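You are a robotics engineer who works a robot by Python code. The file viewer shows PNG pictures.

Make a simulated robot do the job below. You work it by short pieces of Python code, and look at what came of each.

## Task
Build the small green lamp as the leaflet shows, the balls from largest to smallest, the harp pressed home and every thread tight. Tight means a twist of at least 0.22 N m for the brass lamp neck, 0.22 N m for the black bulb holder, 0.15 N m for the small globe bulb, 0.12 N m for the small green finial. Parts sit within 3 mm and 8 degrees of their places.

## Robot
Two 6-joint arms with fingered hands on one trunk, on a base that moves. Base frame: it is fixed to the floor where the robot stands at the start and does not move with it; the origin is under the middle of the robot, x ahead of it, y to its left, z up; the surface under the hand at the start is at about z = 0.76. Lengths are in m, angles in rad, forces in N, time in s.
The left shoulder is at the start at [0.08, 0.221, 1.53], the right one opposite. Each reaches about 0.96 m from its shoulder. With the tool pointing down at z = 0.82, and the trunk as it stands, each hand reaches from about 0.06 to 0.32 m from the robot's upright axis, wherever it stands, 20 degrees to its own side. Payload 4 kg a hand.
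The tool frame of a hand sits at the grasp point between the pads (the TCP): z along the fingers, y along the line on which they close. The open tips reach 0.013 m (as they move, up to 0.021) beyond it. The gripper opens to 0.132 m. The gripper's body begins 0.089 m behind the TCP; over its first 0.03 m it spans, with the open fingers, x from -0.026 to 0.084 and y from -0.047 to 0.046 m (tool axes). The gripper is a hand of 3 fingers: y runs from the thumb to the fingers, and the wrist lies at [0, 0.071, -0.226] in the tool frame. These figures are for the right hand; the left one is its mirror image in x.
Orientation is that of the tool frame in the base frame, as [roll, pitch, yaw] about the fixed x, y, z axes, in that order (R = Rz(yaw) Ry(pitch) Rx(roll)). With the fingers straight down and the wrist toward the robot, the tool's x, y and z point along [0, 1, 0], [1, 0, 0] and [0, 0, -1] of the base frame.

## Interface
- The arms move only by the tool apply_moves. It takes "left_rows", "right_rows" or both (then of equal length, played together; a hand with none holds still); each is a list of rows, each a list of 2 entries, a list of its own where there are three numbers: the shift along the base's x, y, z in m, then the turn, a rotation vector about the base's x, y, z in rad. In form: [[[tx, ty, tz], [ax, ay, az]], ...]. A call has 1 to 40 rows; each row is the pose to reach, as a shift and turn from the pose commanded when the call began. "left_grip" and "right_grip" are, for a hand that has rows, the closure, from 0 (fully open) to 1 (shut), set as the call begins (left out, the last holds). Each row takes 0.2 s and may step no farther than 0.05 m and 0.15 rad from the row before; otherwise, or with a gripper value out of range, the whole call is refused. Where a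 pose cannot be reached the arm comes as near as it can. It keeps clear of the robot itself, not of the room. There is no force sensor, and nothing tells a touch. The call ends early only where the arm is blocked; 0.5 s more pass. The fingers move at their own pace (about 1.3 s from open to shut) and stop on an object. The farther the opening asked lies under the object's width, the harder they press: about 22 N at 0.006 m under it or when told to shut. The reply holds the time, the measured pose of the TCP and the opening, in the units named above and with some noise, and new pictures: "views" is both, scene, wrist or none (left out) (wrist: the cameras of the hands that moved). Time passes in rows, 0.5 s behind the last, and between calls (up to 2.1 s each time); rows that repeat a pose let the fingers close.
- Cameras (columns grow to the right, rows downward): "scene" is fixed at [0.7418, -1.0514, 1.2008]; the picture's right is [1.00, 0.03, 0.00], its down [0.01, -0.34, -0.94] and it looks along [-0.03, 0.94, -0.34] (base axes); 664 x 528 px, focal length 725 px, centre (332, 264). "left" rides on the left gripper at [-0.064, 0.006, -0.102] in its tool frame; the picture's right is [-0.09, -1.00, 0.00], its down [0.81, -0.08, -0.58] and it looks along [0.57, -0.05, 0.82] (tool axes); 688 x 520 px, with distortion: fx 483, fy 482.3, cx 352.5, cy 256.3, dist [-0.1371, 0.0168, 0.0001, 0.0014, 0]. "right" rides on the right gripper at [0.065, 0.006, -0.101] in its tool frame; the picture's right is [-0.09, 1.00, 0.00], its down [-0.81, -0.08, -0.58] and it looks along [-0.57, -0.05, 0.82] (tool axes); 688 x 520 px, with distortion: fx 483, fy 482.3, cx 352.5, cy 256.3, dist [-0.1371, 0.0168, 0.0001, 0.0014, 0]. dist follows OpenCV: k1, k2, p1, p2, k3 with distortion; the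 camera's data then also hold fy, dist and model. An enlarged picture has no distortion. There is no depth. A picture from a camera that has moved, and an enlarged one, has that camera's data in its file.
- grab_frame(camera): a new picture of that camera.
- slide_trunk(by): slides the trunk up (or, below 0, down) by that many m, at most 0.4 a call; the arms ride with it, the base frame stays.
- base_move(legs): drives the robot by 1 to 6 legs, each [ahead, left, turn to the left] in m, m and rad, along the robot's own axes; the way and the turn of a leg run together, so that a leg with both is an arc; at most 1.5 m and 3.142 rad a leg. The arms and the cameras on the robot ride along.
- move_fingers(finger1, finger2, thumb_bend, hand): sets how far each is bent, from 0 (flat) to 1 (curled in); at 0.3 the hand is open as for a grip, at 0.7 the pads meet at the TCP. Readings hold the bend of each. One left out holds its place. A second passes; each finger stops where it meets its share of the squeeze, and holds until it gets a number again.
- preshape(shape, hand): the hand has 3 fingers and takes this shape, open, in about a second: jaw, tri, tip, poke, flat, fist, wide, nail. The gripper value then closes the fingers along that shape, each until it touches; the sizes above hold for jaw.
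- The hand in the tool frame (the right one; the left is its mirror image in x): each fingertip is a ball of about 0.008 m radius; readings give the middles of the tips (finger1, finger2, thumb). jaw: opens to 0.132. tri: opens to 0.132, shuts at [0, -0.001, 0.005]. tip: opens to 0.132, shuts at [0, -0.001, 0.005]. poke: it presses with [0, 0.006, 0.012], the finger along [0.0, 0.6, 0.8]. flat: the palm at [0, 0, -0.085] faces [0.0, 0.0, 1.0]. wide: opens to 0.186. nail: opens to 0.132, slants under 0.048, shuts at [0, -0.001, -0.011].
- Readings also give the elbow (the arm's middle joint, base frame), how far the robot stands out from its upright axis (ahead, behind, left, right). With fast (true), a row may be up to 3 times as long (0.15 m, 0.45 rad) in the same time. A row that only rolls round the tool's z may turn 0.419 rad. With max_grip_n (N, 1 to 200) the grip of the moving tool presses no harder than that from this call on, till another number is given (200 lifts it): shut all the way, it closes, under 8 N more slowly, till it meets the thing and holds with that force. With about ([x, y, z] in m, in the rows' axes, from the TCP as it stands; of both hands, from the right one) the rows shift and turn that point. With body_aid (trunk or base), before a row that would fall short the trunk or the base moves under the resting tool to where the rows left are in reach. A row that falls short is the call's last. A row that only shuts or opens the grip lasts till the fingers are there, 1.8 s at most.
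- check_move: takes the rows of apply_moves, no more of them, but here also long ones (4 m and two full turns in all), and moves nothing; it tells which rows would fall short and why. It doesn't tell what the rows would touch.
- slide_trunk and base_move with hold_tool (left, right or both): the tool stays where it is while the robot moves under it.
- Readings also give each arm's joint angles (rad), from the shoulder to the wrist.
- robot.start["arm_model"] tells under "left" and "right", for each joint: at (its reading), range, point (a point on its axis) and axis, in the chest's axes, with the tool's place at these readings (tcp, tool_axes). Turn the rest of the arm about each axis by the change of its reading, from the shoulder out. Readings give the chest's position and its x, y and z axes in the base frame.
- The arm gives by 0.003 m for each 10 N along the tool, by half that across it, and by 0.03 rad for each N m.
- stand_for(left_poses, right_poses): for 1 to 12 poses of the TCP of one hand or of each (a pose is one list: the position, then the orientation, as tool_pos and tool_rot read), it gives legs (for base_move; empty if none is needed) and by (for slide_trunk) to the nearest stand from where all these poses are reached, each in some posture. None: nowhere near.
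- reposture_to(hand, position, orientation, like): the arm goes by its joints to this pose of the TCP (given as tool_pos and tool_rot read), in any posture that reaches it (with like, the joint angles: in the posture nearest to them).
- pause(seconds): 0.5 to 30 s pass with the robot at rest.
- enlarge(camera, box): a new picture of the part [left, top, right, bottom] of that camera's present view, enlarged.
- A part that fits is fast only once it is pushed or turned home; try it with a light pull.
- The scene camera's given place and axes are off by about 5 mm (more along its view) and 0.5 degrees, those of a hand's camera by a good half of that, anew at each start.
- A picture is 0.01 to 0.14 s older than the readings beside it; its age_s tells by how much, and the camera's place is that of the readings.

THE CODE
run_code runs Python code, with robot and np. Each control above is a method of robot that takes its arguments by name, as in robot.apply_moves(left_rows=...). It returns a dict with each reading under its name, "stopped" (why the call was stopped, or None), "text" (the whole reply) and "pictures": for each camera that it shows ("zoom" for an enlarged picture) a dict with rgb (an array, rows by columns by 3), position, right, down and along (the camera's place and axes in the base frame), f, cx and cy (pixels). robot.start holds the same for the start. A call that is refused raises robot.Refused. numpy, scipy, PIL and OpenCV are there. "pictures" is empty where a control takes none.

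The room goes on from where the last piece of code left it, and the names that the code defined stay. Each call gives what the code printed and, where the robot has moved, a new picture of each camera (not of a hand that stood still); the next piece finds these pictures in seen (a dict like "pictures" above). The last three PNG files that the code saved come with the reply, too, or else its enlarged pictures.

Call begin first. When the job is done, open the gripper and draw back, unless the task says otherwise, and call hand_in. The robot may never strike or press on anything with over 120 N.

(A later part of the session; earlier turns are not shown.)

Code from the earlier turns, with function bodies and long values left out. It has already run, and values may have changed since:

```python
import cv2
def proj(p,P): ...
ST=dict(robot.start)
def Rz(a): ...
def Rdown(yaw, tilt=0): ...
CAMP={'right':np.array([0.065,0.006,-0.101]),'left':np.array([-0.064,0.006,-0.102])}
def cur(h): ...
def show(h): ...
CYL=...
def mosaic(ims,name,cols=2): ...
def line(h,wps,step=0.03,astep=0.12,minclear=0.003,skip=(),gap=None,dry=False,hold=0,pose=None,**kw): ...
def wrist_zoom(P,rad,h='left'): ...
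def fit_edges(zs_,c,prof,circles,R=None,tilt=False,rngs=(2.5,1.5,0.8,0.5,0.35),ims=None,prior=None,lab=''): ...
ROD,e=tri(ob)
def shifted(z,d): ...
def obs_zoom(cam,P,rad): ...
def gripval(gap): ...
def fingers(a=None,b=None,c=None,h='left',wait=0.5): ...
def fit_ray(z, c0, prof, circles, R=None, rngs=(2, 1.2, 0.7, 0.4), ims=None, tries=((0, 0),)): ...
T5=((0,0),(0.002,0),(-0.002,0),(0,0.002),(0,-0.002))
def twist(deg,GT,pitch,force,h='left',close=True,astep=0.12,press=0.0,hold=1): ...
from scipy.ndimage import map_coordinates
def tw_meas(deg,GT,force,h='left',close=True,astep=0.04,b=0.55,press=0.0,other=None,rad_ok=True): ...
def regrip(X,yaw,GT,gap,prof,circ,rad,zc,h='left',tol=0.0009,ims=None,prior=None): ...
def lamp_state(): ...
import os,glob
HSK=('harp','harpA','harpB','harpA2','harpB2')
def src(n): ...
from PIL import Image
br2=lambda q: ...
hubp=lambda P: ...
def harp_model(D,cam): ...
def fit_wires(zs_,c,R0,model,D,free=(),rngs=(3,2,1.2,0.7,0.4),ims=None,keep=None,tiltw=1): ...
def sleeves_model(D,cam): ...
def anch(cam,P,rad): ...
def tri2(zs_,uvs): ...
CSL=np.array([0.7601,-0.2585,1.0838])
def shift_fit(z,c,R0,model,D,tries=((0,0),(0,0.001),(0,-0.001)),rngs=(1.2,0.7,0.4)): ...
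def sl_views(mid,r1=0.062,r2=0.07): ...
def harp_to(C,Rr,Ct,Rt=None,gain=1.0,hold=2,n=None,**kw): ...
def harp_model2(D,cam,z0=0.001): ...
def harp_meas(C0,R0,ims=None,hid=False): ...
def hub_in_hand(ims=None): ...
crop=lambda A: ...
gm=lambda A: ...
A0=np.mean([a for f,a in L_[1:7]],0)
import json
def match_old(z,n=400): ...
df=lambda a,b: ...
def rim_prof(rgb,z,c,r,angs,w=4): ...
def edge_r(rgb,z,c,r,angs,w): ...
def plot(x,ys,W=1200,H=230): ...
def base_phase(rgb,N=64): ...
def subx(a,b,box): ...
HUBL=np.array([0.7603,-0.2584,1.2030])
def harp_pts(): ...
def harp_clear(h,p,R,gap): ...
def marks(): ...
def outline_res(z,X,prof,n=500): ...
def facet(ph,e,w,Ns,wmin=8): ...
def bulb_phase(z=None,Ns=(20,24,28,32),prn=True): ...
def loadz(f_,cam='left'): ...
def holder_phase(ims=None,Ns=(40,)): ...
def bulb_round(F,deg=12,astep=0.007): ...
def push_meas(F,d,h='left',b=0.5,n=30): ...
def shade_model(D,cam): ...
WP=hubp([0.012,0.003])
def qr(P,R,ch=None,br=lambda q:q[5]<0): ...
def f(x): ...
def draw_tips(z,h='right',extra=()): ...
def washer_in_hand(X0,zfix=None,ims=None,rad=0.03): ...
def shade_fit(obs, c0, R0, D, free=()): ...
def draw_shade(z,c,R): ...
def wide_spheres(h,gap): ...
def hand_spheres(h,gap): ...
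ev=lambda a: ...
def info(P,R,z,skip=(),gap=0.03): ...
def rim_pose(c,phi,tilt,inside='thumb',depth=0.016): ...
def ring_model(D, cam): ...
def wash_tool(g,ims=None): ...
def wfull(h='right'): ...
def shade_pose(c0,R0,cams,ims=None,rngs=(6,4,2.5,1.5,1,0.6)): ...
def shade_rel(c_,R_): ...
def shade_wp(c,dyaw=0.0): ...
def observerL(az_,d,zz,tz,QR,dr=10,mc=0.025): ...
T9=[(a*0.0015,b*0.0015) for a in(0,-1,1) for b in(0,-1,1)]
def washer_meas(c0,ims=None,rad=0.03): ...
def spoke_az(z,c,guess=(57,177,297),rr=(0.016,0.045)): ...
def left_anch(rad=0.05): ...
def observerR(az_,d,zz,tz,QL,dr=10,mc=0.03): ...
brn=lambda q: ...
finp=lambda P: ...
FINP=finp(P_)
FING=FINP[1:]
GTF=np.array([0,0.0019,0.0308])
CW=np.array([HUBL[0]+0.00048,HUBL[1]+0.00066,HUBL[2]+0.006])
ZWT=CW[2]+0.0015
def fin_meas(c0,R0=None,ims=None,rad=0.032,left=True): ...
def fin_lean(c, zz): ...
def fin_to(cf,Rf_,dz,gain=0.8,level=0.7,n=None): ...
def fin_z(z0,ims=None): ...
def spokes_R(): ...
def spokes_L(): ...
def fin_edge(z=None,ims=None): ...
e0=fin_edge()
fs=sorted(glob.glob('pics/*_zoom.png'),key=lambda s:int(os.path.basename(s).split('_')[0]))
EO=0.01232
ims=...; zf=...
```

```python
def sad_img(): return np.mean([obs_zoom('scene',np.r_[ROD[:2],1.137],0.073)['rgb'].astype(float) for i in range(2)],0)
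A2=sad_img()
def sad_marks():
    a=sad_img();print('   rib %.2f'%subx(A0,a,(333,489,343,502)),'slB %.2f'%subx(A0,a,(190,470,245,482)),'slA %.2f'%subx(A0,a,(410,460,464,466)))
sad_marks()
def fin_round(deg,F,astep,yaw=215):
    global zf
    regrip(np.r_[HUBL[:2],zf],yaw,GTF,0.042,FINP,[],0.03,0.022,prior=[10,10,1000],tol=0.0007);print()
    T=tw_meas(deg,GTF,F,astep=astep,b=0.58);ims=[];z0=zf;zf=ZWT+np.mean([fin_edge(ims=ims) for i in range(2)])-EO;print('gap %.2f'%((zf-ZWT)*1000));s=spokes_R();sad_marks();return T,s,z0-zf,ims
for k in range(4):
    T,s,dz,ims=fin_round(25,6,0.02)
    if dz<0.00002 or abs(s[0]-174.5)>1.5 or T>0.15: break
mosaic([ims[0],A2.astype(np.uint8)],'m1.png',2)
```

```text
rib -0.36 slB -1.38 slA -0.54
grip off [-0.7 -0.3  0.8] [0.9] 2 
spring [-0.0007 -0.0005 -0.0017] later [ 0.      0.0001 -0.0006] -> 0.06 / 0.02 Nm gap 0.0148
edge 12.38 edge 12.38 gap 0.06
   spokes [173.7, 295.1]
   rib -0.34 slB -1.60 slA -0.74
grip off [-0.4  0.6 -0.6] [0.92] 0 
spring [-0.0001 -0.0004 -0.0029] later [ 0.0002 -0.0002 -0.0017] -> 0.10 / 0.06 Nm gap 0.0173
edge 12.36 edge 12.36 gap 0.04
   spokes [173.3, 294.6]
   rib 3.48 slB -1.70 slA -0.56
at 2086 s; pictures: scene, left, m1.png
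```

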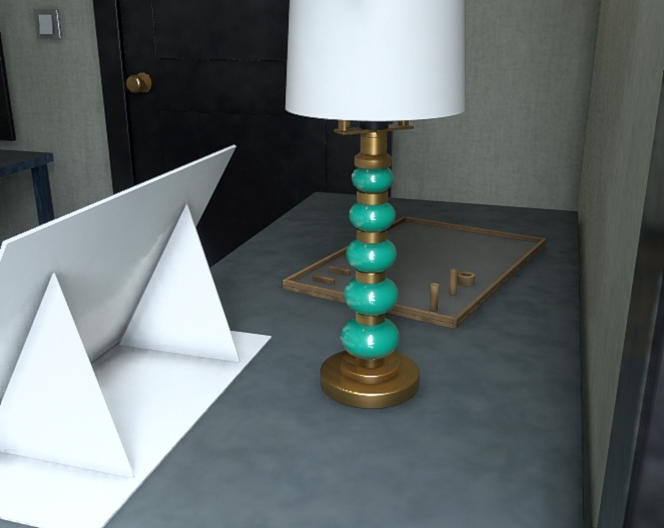

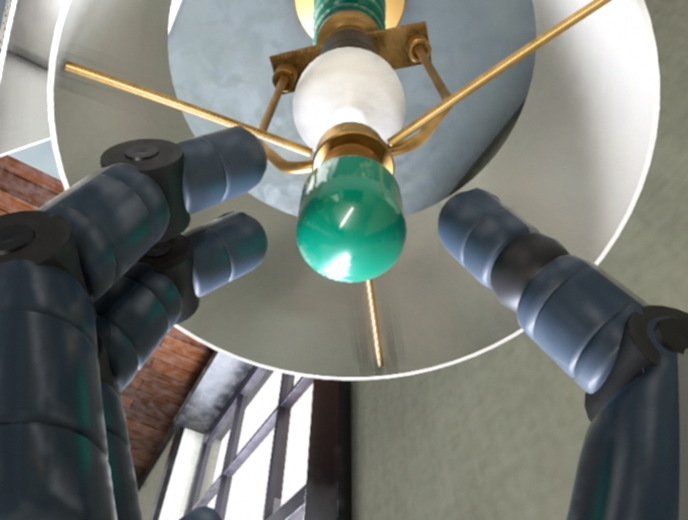

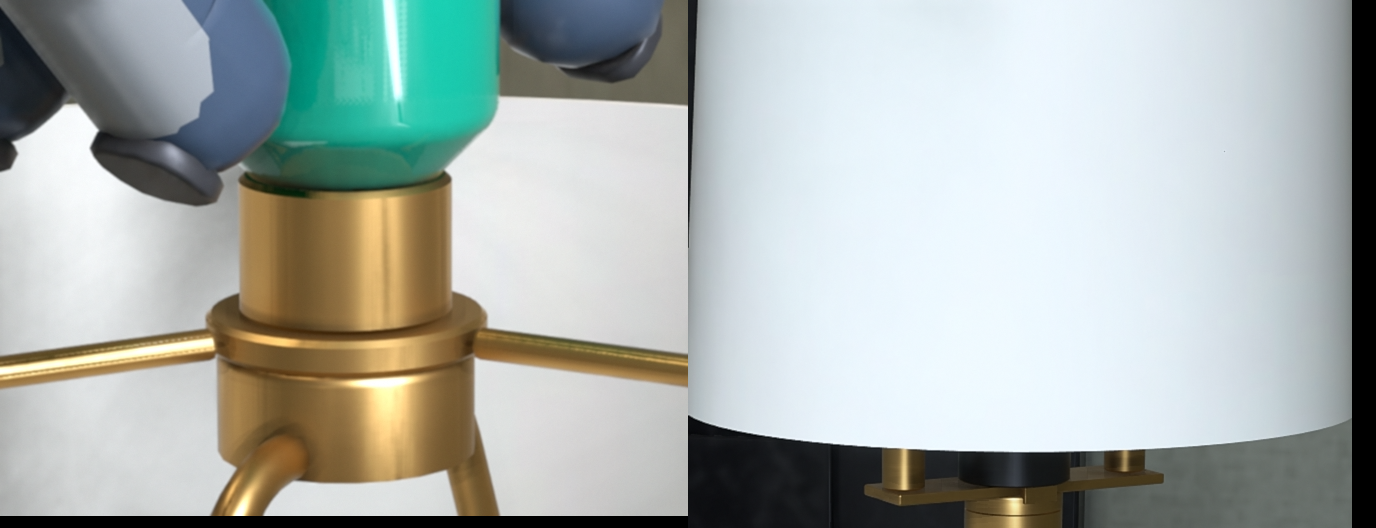

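```python
def sad_marks():
    a=sad_img();print('   rib %.2f'%subx(A2,a,(333,489,343,502)),'slB %.2f'%subx(A2,a,(190,458,245,482)),'slA %.2f'%subx(A2,a,(410,456,464,468)))
sad_marks()
T,s,dz,ims=fin_round(14,12,0.007)
T,s,dz,ims=fin_round(14,12,0.007)
mosaic([ims[0]],'m1.png',1)
```

```text
rib 0.14 slB -0.30 slA -0.02
grip off [0.2 0.1 0.1] [0.91] 2 
spring [ 0.0008 -0.0004 -0.0021] later [ 0.0006 -0.0002 -0.0021] -> 0.07 / 0.07 Nm gap 0.018
edge 12.36 edge 12.36 gap 0.04
   spokes [172.9, 294.0]
   rib 0.12 slB -0.32 slA 0.10
grip off [0.  0.  0.3] [0.89] 2 
spring [-0.0011  0.0015 -0.0036] later [-0.0009  0.0012 -0.0019] -> 0.12 / 0.06 Nm gap 0.0177
edge 12.34 edge 12.34 gap 0.02
   spokes [172.8, 293.8]
   rib 0.26 slB -0.38 slA 0.10
at 2115 s; pictures: scene, left, m1.png
```

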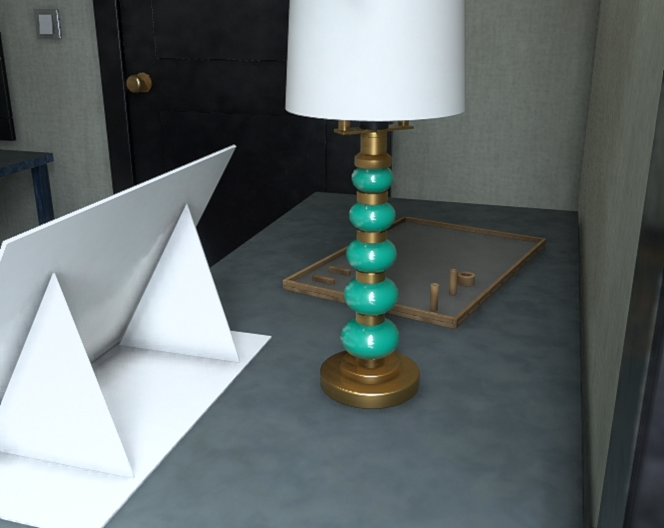

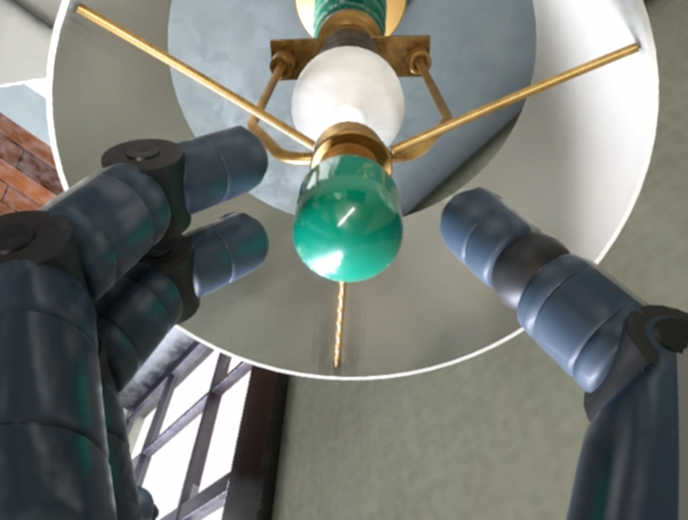

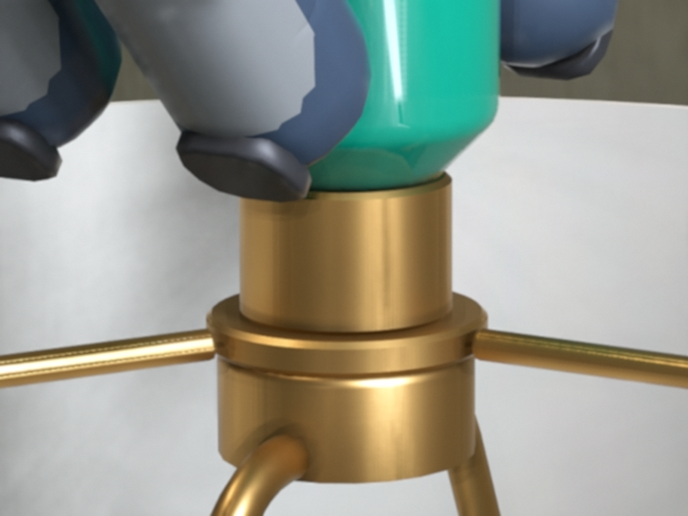

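```python
def fin_phase(Ns=(32,),ims=None):
    X0=np.r_[HUBL[:2],zf];z=wrist_zoom(X0+[0,0,0.027],0.019);X,_,inl=fit_edges(z,X0,FING,[],prior=[10,10,300],rngs=(1.5,0.8,0.5,0.35));ph,e,w,L=outline_res(z,X,FING,n=600);o,f=facet(ph,e,w,Ns,wmin=5)
    print('   finial phase',inl,o,round(f,2))
    if ims is not None: ims.append(z['rgb'][::-1,::-1]);i=np.argsort(ph);ims.append(plot(np.degrees(ph[i]),[e[i]],W=688,H=516))
    return o
ims=[];o=fin_phase(Ns=(16,20,24,28,32,36,40,48,64),ims=ims);mosaic(ims,'m1.png',2)
```

```text
finial phase [0.93] [(16, 0.08, 10.18), (20, 0.02, 4.35), (24, 0.09, -4.67), (28, 0.08, -2.2), (32, 0.2, 5.03), (36, 0.12, 1.64), (40, 0.03, 3.59), (48, 0.02, 2.02), (64, 0.04, -2.33)] 0.8
at 2115 s; pictures: m1.png
```

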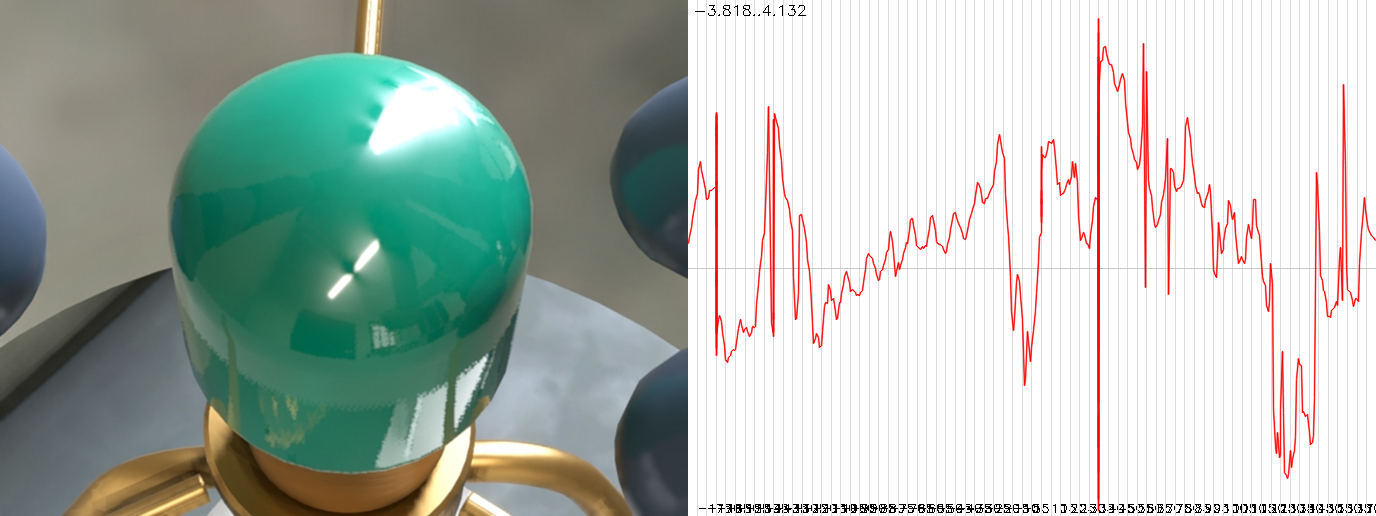

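```python
ph0=o[4][2]
for k in range(4):
    T,s,dz,ims=fin_round(10,17,0.006)
    ph=fin_phase()[0][2];print('   turned %.1f'%((ph0-ph+0.8)%11.25-0.8));ph0=ph
    if T>0.25 or s[0]<170.5: break
mosaic([ims[0]],'m1.png',1)
```

```text
grip off [ 0.1  0.1 -0.2] [0.93] 1 
spring [-0.0014 -0.0011 -0.0058] later [-0.0013 -0.0013 -0.006 ] -> 0.19 / 0.20 Nm gap 0.0183
edge 12.34 edge 12.34 gap 0.02
   spokes [172.8, 293.6]
   rib 0.28 slB -0.34 slA 0.22
   finial phase [0.9] [(32, 0.16, -0.78)] 0.81
   turned 5.8
grip off [-0.6  0.2 -1.3] [0.91] 0 
spring [ 0.0012 -0.0001 -0.0039] later [ 0.0007 -0.0001 -0.0025] -> 0.13 / 0.08 Nm gap 0.018
edge 12.30 edge 12.32 gap -0.01
   spokes [172.0, 293.0]
   rib 0.38 slB -0.56 slA 0.04
   finial phase [0.93] [(32, 0.15, -4.51)] 0.87
   turned 3.7
grip off [ 0.1  0.1 -0.5] [0.93] 0 
spring [-0.0005 -0.0007 -0.0024] later [-0.0006 -0.0009 -0.0023] -> 0.08 / 0.08 Nm gap 0.019
edge 12.34 edge 12.34 gap 0.02
   spokes [171.7, 292.9]
   rib -3.50 slB -0.46 slA 0.22
   finial phase [0.91] [(32, 0.13, 1.0)] 0.82
   turned 5.7
grip off [-0.2  0.4 -0.7] [0.9] 2 
spring [-0.0014 -0.0004 -0.003 ] later [-0.0002 -0.0007 -0.0024] -> 0.10 / 0.08 Nm gap 0.0176
edge 12.34 edge 12.34 gap 0.02
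   spokes [171.3, 292.4]
   rib -3.50 slB -0.64 slA 0.04
   finial phase [0.93] [(32, 0.18, -4.24)] 0.82
   turned 5.2
at 2167 s; pictures: scene, left, m1.png
```

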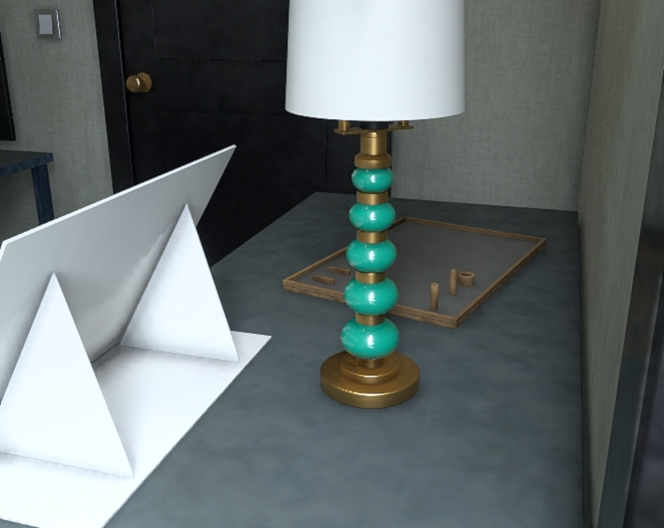

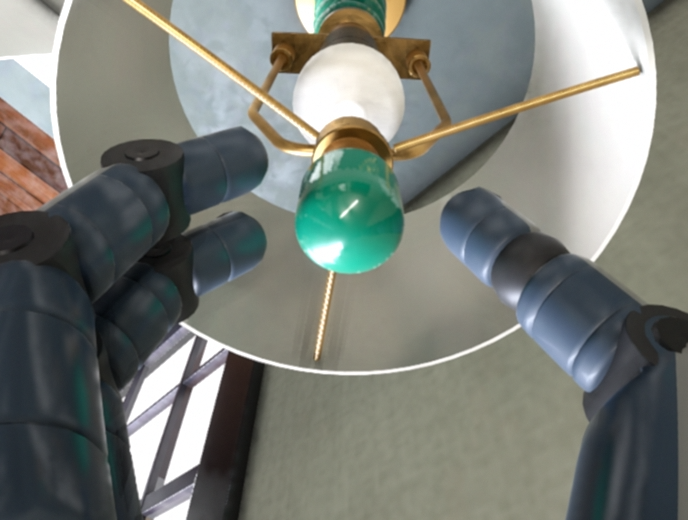

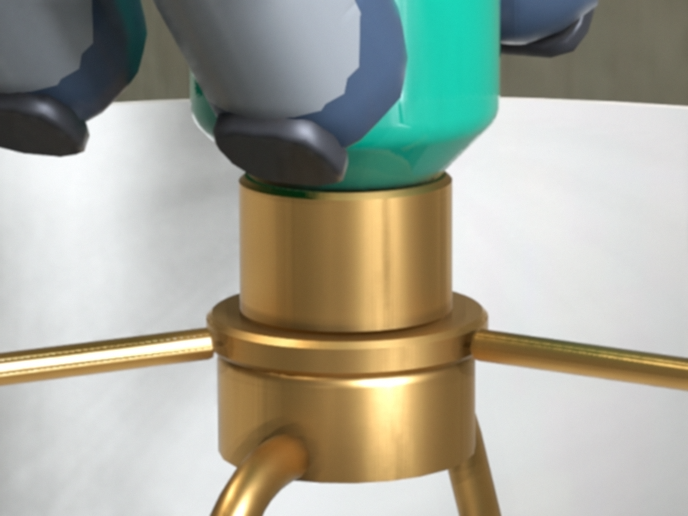

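```python
def spokes_L(g=(55,175,295)):
    z=wrist_zoom(CW,0.085);X0=np.r_[HUBL[:2],zf];x,gd=fit_ray(z,X0,FING,[],tries=T5);z=shifted(z,X0-x);s=spoke_az(z,CW,guess=g,rr=(0.06,0.08));print('   spokes L',s,gd);return s
spokes_L()
regrip(np.r_[HUBL[:2],zf],160,GTF,0.042,FINP,[],0.03,0.022,prior=[10,10,1000],tol=0.0007);print()
twist(-78,GTF,0.001,13,astep=0.06);print()
fingers(0.58,0.58,0.58)
ims=[];zf=ZWT+np.mean([fin_edge(ims=ims) for i in range(2)])-EO;print('gap %.2f'%((zf-ZWT)*1000));s=spokes_R();sad_marks()
mosaic([ims[0]],'m1.png',1);show('left')
```

```text
spokes L [50.8, 170.8, 291.1] 0.98
grip off [ 0.1  0.2 -1.2] [0.89] 1 
lag 0.0007 gap 0.0166 
tips [[-12.0, 29.0, 4.8], [12.6, 28.8, 4.6], [-0.4, -30.9, 4.1]] [0.57, 0.57, 0.57]
edge 11.70 edge 11.70 gap -0.62
   spokes [184.5, 306.7]
   rib -3.50 slB 3.48 slA 3.48
left pos [ 0.7604 -0.2553  1.2419] rot [-3.133 -0.004 -0.559] gap 0.0461 q [-0.543  1.061  0.     0.742 -0.728 -1.916 -1.517] t 2178.7
at 2179 s; pictures: scene, left, m1.png
```

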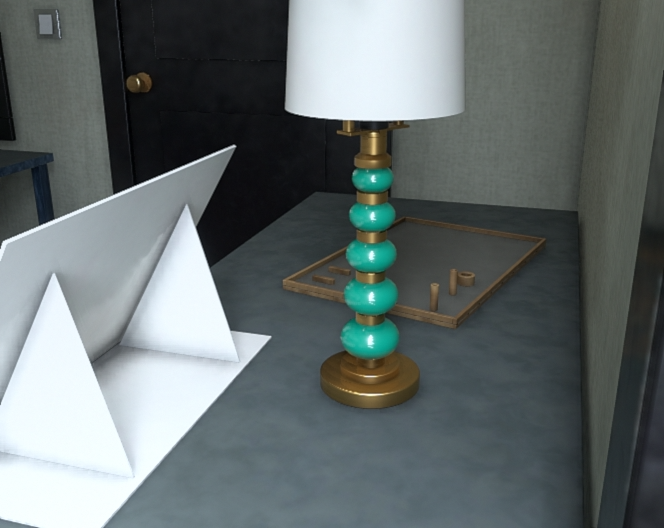

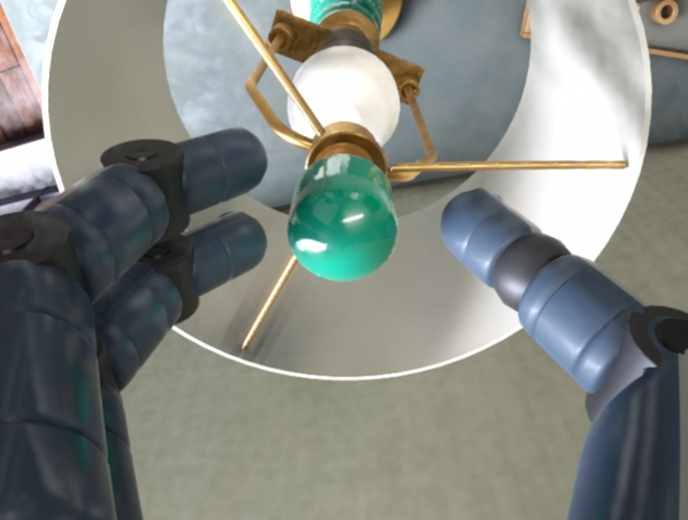

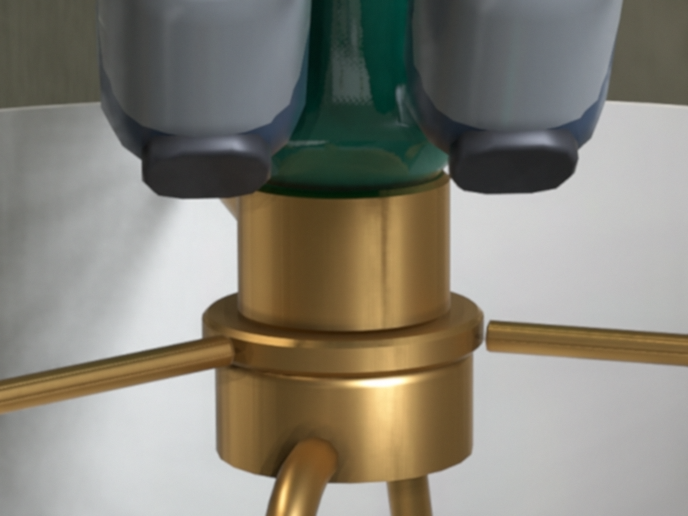

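```python
a=sad_img();zB2=obs_zoom('scene',np.r_[ROD[:2],0.79],0.06)
print('base',np.mean([base_phase(obs_zoom('scene',np.r_[ROD[:2],0.79],0.06)['rgb']) for i in range(3)],0).round(3))
zn=obs_zoom('scene',np.r_[ROD[:2],1.058],0.035)
fs=sorted(glob.glob('pics/*_zoom.png'),key=lambda s:int(os.path.basename(s).split('_')[0]))
old=[f_ for f_ in fs[-900:] if abs(json.load(open(f_[:-4]+'.json'))['f']-zB2['f'])<0.2];print(old[-8:])
ob=np.array(Image.open(old[-5]).convert('RGB')).astype(float)
up=lambda A:cv2.resize(A[440:528,170:490],None,fx=2.07,fy=2.07,interpolation=cv2.INTER_CUBIC).clip(0,255)
mosaic([zn['rgb'],np.vstack([gm(up(A2)),gm(up(a))]),zB2['rgb'],df(zB2['rgb'].astype(float),ob)],'m1.png',2)
```

```text
base [-0.153  0.014  2.62   0.013]
['pics/3426_zoom.png', 'pics/3451_zoom.png', 'pics/3453_zoom.png', 'pics/3455_zoom.png', 'pics/4244_zoom.png', 'pics/4246_zoom.png', 'pics/4248_zoom.png', 'pics/4250_zoom.png']
at 2179 s; pictures: m1.png
```

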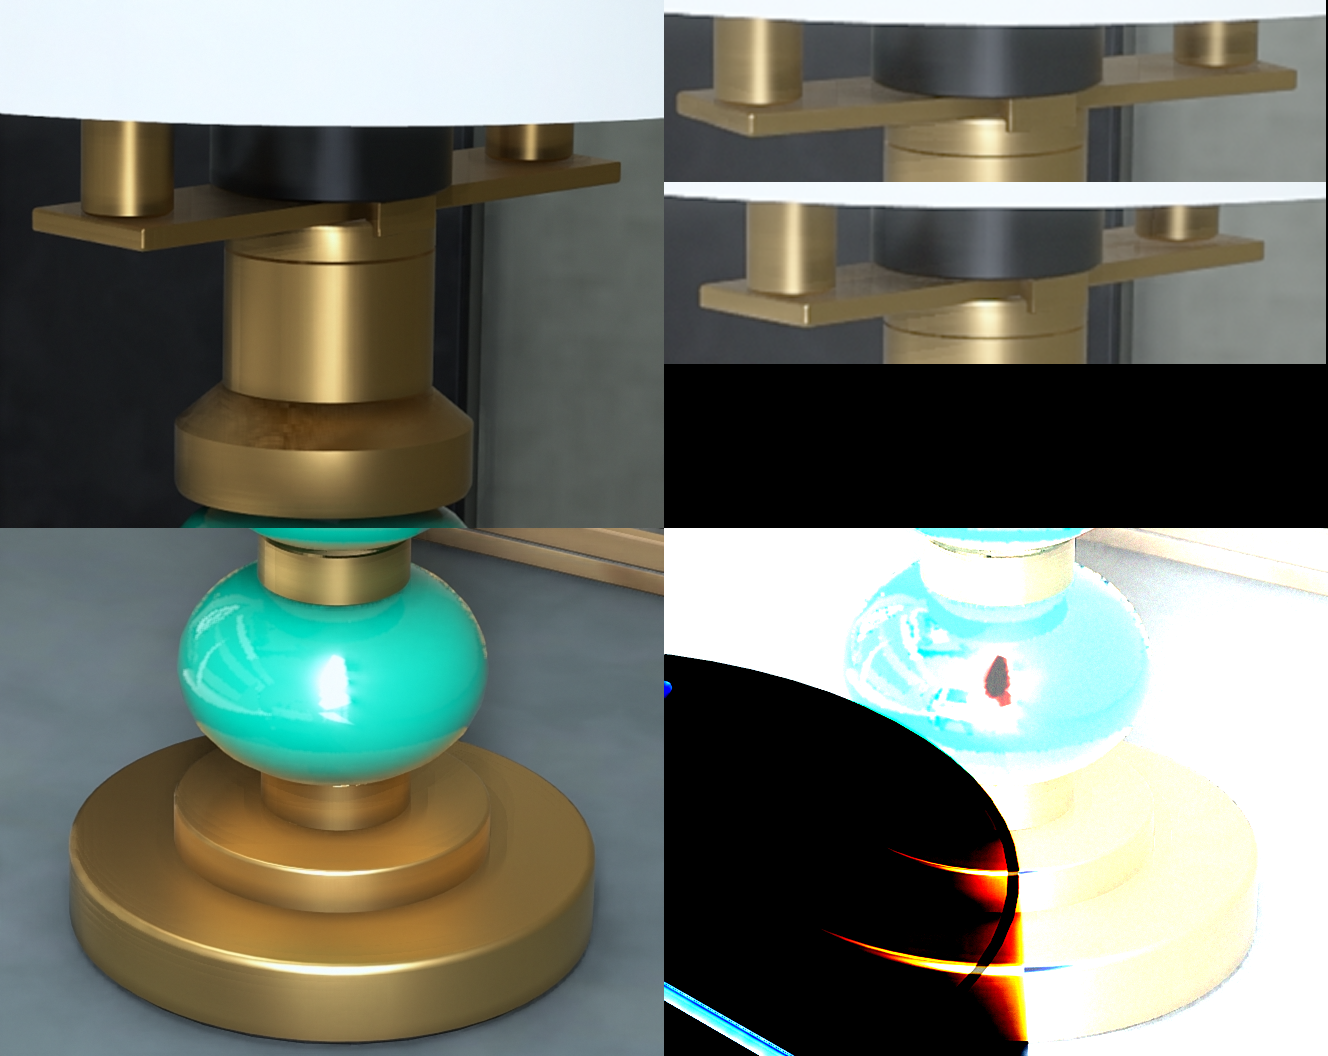

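```python
def sl_low(D,cam):
    s,r=D;P=[];T=[]
    for k in(1,-1):
        d=cam[:2]-[k*s,0];d=d/np.linalg.norm(d);n=np.array([-d[1],d[0]])
        for j in(1,-1):
            for zz in np.linspace(-0.0105,-0.0135,8): P.append(np.r_[[k*s,0]+j*r*n,zz]);T.append([0,0,1])
    return np.array(P),np.array(T)
def harp_az(g,z=None):
    z=z or obs_zoom('scene',np.r_[ROD[:2],1.068],0.04);a=cv2.GaussianBlur(np.sqrt(z['rgb'].astype(np.float32)),(0,0),0.8);y=a[...,0]-a[...,2]*0.8;gx=np.gradient(y,axis=1);best=None
    for az_ in np.arange(g-12,g+12,0.1):
        Rr=Rz(np.radians(az_));P,_=sl_low([0.036,0.0058],Rr.T@(z['position']-CSL));uv=proj(z,CSL+P@Rr.T)-0.5;sg=np.sign(uv[:,0].reshape(2,16).mean(1).repeat(16)-uv[:,0])
        for du in np.arange(-8,8,0.5):
            s=(map_coordinates(gx,[uv[:,1],uv[:,0]+du],order=1)*sg).mean()
            if best is None or s>best[0]: best=(s,az_,du*0.8/z['f']*1000)
    print('   harp az %.1f (dx %.2f mm, %.2f)'%(best[1],best[2],best[0]));return best[1]
zold=obs_zoom('scene',np.r_[ROD[:2],1.137],0.073);harp_az(27,dict(zold,rgb=A2));HZ=harp_az(40)
regrip(np.r_[HUBL[:2],ZWT+0.0001],205,GTF,0.042,FINP,[],0.03,0.022,prior=[10,10,1000],tol=0.0009);print()
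ims=[];zf=ZWT+np.mean([fin_edge(ims=ims) for i in range(2)])-EO;print('gap %.2f'%((zf-ZWT)*1000));s=spokes_L((65,185,305))
mosaic([ims[0]],'m1.png',1)
```

```text
harp az 27.5 (dx -0.59 mm, 0.49)
   harp az 41.1 (dx -0.86 mm, 0.43)
grip off [ 0.2  0.3 -1.1] [0.92] 2 
edge 12.36 edge 12.38 gap 0.05
   spokes L [65.1, 184.8, 305.8] 0.97
at 2182 s; pictures: scene, left, m1.png
```

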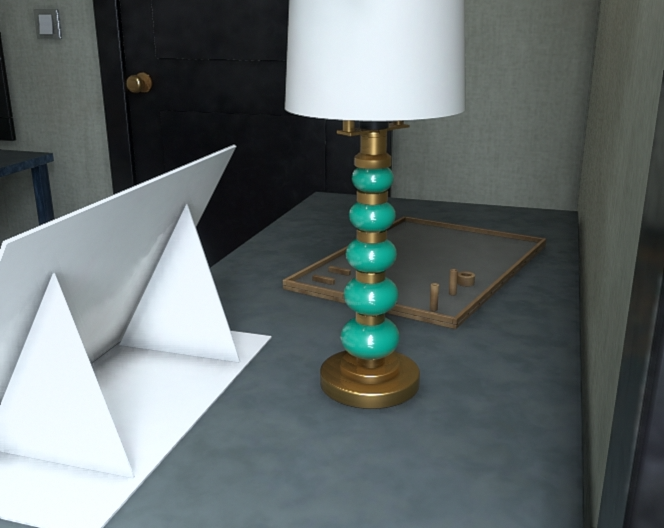

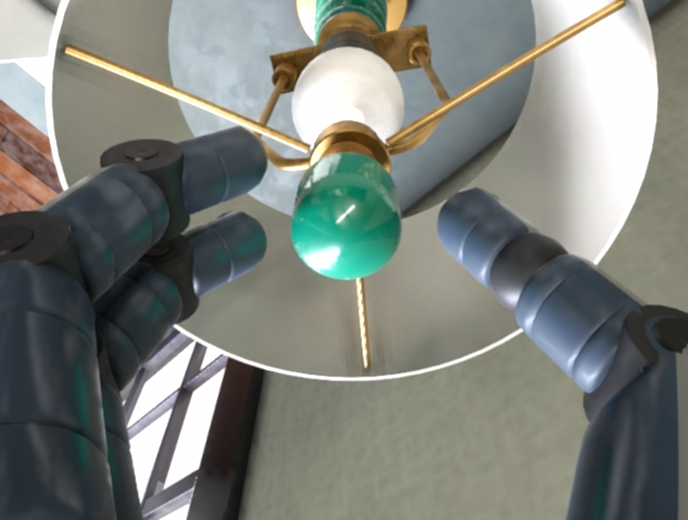

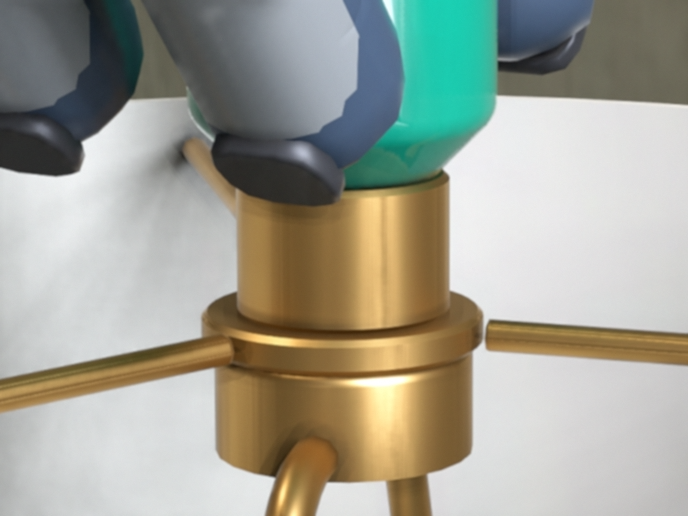

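```python
def fin_round(deg,F,astep,yaw=215):
    global zf,ph0,HZ
    regrip(np.r_[HUBL[:2],zf],yaw,GTF,0.042,FINP,[],0.03,0.022,prior=[10,10,1000],tol=0.0007);print()
    T=tw_meas(deg,GTF,F,astep=astep,b=0.58);ims=[];e=np.mean([fin_edge(ims=ims) for i in range(2)])-EO;print('gap %.2f'%(e*1000))
    ph=fin_phase()[0][2];h0=HZ;HZ=harp_az(HZ);s=spokes_L((HZ+25,HZ+145,HZ+265))
    print('   => T %.2f finial turned %.1f (mod 11.25), neck %.1f, shade vs harp %.1f'%(T,(ph0-ph+0.8)%11.25-0.8,h0-HZ,np.mean(np.array(s)-[30,150,270])-HZ));ph0=ph;return T,ims
zf=ZWT+0.00003
ph0=fin_phase()[0][2]
T,ims=fin_round(8,6,0.006)
mosaic([ims[0]],'m1.png',1)
```

```text
finial phase [0.91] [(32, 0.16, 2.33)] 0.78
grip off [ 0.1 -0.1  0. ] [0.96] 0 
spring [ 0.0004  0.0002 -0.0026] later [ 0.0003  0.     -0.001 ] -> 0.09 / 0.03 Nm gap 0.0188
edge 12.38 edge 12.38 gap 0.06
   finial phase [0.93] [(32, 0.08, -3.02)] 0.78
   harp az 40.9 (dx -0.86 mm, 0.42)
   spokes L [64.9, 184.0, 305.4] 0.8
   => T 0.09 finial turned 5.3 (mod 11.25), neck 0.2, shade vs harp -6.1
at 2193 s; pictures: scene, m1.png
```

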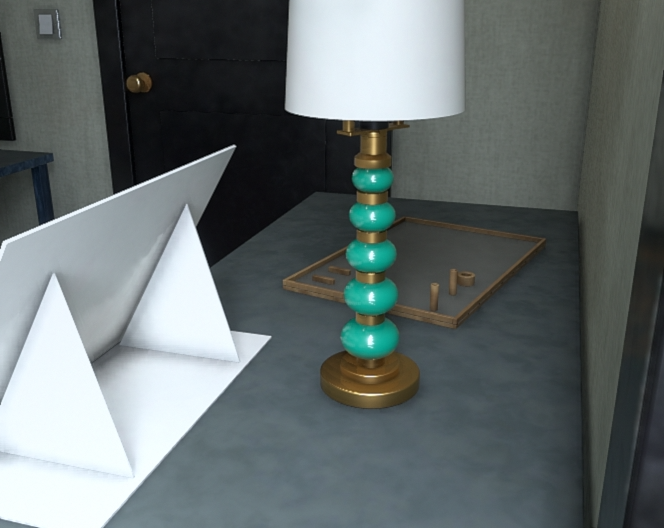

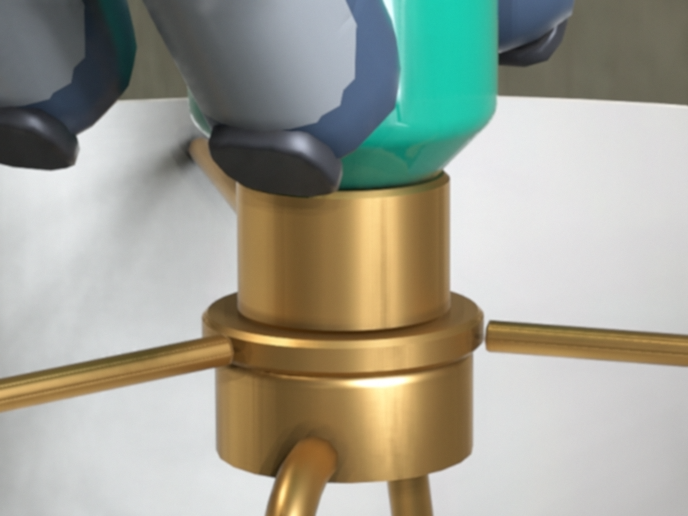

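```python
import time
print(cur('left'),ST['left_joint angles'],ST['left_fingertips'],ST['left_bend'])
ims=[]
z=obs_zoom('scene',np.r_[ROD[:2],1.05],0.33);ims.append(z['rgb'])
z=wrist_zoom(CW,0.10);ims.append(z['rgb'][::-1,::-1])
z=wrist_zoom(CW,0.10,'right');ims.append(z['rgb'][::-1,::-1])
z=obs_zoom('scene',np.r_[ROD[:2],1.06],0.05);ims.append(z['rgb'])
mosaic(ims,'m1.png',2)
print(harp_az(HZ),spokes_L((HZ+25,HZ+145,HZ+265)))
```

```text
(array([ 0.7605, -0.2574,  1.2435]), array([[ 0.45  , -0.893 ,  0.0004],
       [-0.893 , -0.45  , -0.0043],
       [ 0.004 ,  0.0016, -1.    ]])) [-0.539, 0.908, 0.0, 1.051, -0.668, -1.693, -2.025] [[-0.0121, 0.0297, 0.0045], [0.0123, 0.0286, 0.0053], [-0.0001, -0.03, 0.0038]] [0.57, 0.57, 0.57]
   harp az 40.9 (dx -0.86 mm, 0.42)
   spokes L [64.8, 184.1, 305.5] 0.87
40.900000000000524 [64.8, 184.1, 305.5]
at 2193 s; pictures: m1.png
```

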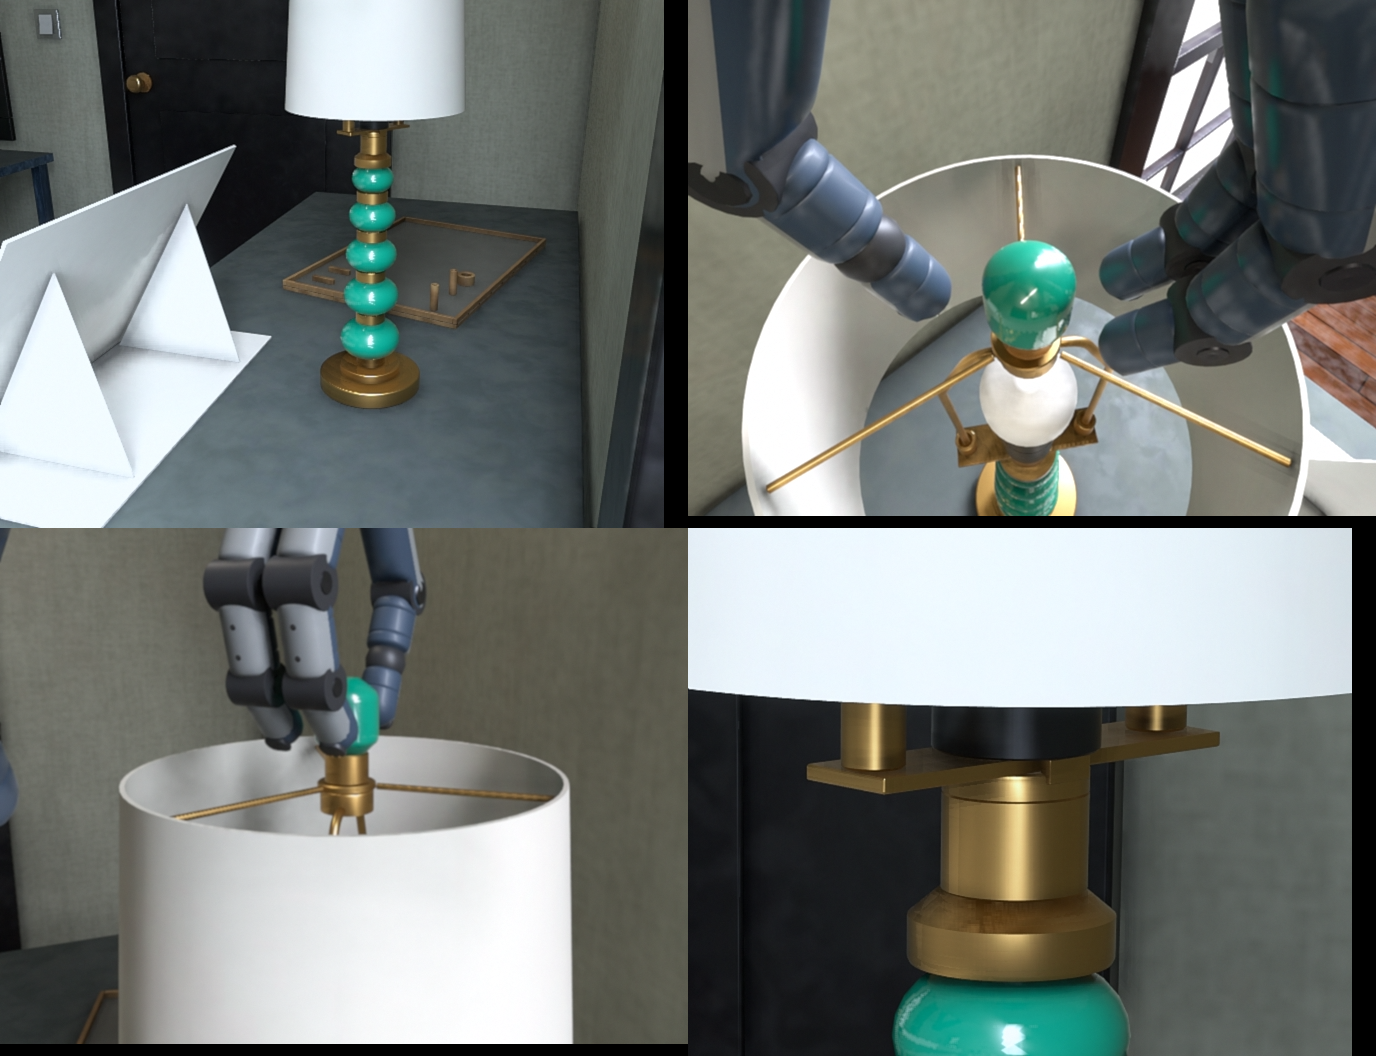

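```python
print(CYL.keys() if hasattr(CYL,'keys') else CYL, HSK)
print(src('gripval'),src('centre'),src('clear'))
SK=tuple(k for k in CYL) if hasattr(CYL,'keys') else None
p,R=cur('left')
line('left',[(np.r_[HUBL[:2],1.2435],Rdown(np.radians(155))),(np.r_[HUBL[:2],1.2135],Rdown(np.radians(155))),(np.r_[HUBL[:2],1.2135],Rdown(np.radians(178)))],dry=True,skip=SK,gap=0.095)
```

```text
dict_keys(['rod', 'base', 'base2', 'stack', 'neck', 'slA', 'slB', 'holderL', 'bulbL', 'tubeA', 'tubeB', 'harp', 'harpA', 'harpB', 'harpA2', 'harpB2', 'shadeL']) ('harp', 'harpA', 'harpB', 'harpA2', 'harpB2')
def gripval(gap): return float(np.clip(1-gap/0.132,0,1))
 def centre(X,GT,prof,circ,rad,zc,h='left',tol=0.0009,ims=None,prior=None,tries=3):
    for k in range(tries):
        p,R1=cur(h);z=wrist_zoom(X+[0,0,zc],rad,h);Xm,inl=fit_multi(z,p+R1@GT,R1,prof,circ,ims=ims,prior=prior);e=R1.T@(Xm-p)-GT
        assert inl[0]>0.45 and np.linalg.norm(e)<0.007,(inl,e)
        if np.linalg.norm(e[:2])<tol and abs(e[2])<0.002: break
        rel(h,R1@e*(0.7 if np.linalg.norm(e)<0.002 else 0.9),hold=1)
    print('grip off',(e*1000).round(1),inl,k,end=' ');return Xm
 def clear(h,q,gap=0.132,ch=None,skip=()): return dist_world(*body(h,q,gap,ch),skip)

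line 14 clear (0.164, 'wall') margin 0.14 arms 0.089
at 2193 s; pictures: none, as the robot has not moved
```

```python
line('left',[(np.r_[HUBL[:2],1.2435],Rdown(np.radians(154)))],skip=SK,gap=0.095,grip=gripval(0.095),hold=1)
print(ST['left_fingertips'],ST['left_finger_gap'],cur('left')[0])
ims=[]
z=wrist_zoom(CW,0.10);ims.append(z['rgb'][::-1,::-1])
z=wrist_zoom(CW,0.10,'right');ims.append(z['rgb'][::-1,::-1])
mosaic(ims,'m1.png',2)
print(spokes_L((HZ+25,HZ+145,HZ+265)))
```

```text
line 8 clear (0.164, 'wall') margin 0.13 arms 0.095
[[-0.0118, 0.0548, 0.0046], [0.0114, 0.0547, 0.0052], [0.0005, -0.0559, 0.0042]] 0.0954 [ 0.7612 -0.258   1.2426]
code321:8: RuntimeWarning: invalid value encountered in scalar divide
  sc=np.array(sc);w=np.maximum(sc-(sc.max()+np.median(sc))/2,0);out.append(round(float((w*ts).sum()/w.sum()),1))
   spokes L [nan, 206.4, 304.9] 0.82
[nan, 206.4, 304.9]
at 2195 s; pictures: scene, left, m1.png
```

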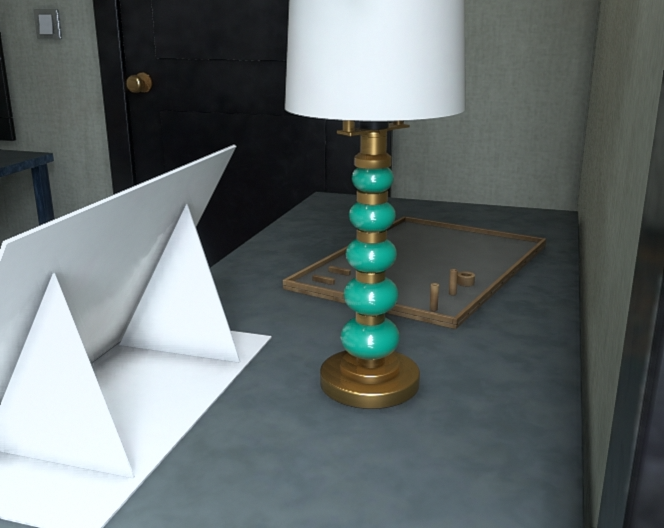

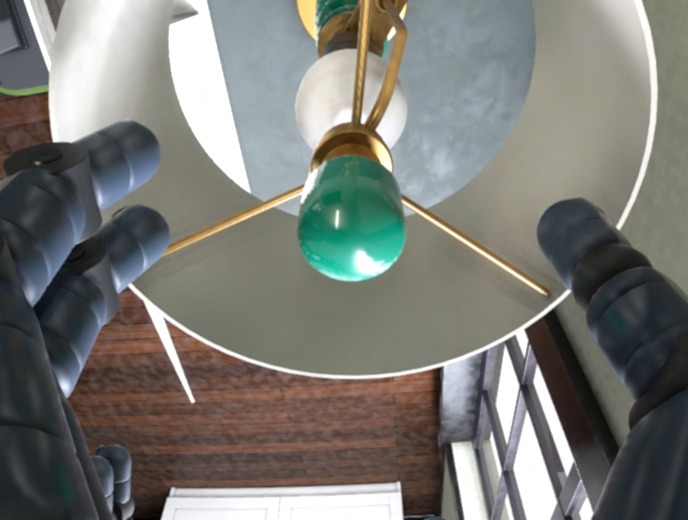

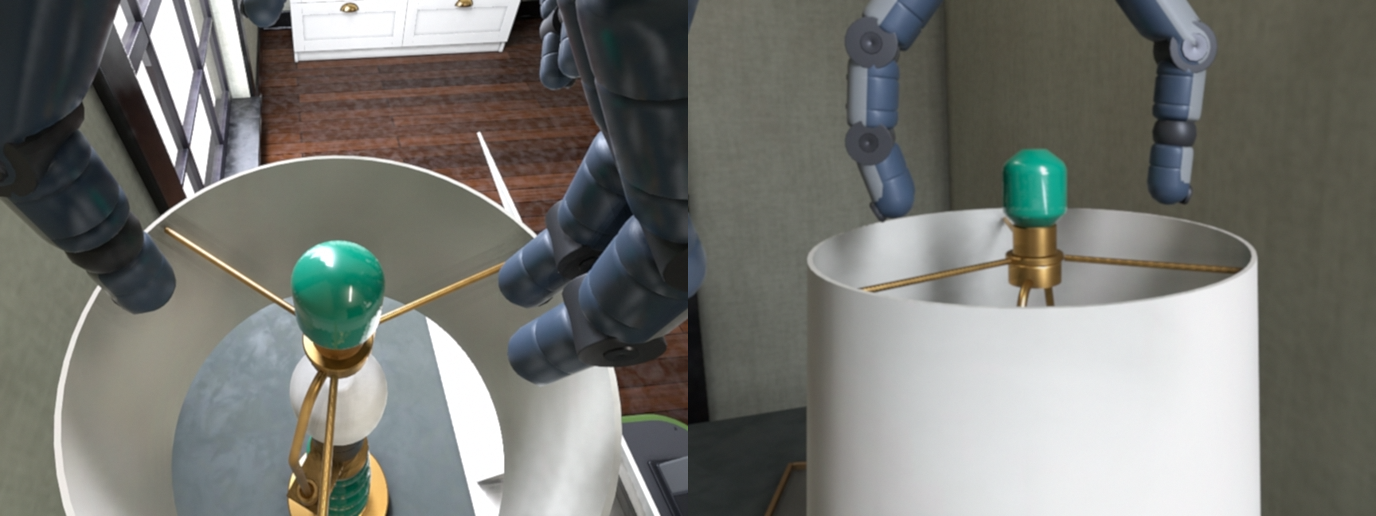

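```python
line('left',[(np.r_[HUBL[:2],1.2135],Rdown(np.radians(154)))],skip=SK,step=0.01,hold=1)
def look2():
    ims=[]
    z=wrist_zoom(CW,0.10);ims.append(z['rgb'][::-1,::-1])
    z=wrist_zoom(CW,0.10,'right');ims.append(z['rgb'][::-1,::-1])
    mosaic(ims,'m1.png',2)
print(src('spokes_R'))
line('left',[(np.r_[HUBL[:2],1.2135],Rdown(np.radians(166)))],skip=SK,astep=0.025,hold=1)
look2();print(cur('left')[0]);harp_az(HZ)
```

```text
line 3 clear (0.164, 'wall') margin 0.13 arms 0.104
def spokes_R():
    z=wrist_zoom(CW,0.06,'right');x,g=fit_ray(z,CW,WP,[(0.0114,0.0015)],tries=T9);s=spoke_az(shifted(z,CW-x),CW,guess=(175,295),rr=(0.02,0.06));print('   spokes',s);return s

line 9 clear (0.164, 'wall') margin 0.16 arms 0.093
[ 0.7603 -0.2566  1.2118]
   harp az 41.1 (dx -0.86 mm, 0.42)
at 2198 s; pictures: scene, left, m1.png
```

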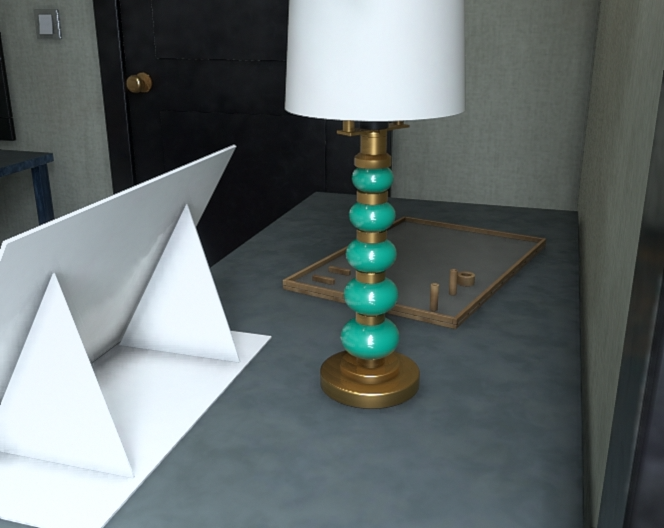

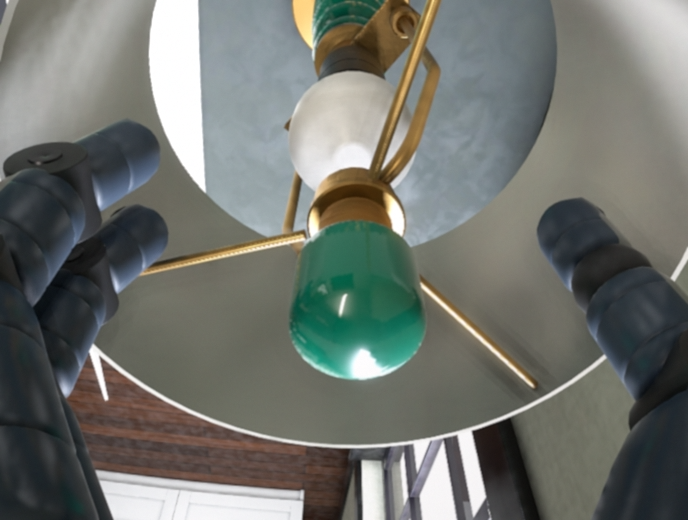

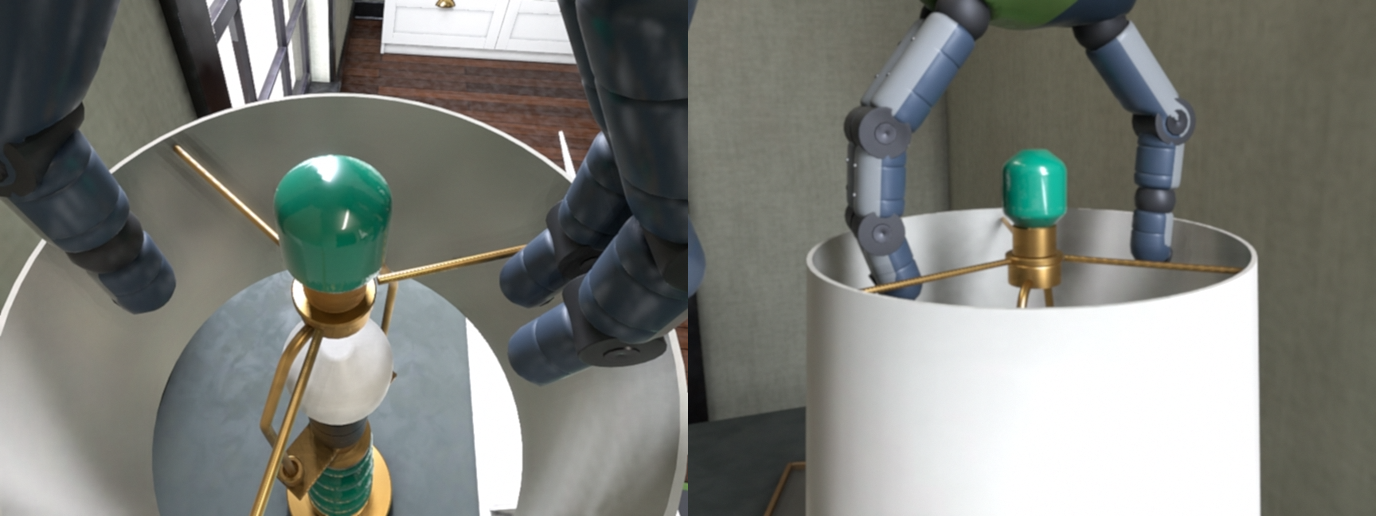

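```python
def spR(g=(187,307)):
    z=wrist_zoom(CW,0.06,'right');x,gd=fit_ray(z,CW,WP,[(0.0114,0.0015)],tries=T9);s=spoke_az(shifted(z,CW-x),CW,guess=g,rr=(0.02,0.06));print('   spokes',s,'hub shift',((x-CW)*1000).round(1));return s
spR()
line('left',[(np.r_[HUBL[:2],1.2135],Rdown(np.radians(170)))],skip=SK,astep=0.02,hold=1)
spR();harp_az(HZ);look2()
```

```text
spokes [184.6, 306.2] hub shift [ 0.1 -0.3 -0.7]
line 4 clear (0.164, 'wall') margin 0.37 arms 0.091
   spokes [191.2, 312.4] hub shift [ 0.2 -0.3 -0.7]
   harp az 46.4 (dx -0.94 mm, 0.39)
at 2200 s; pictures: scene, left, m1.png
```

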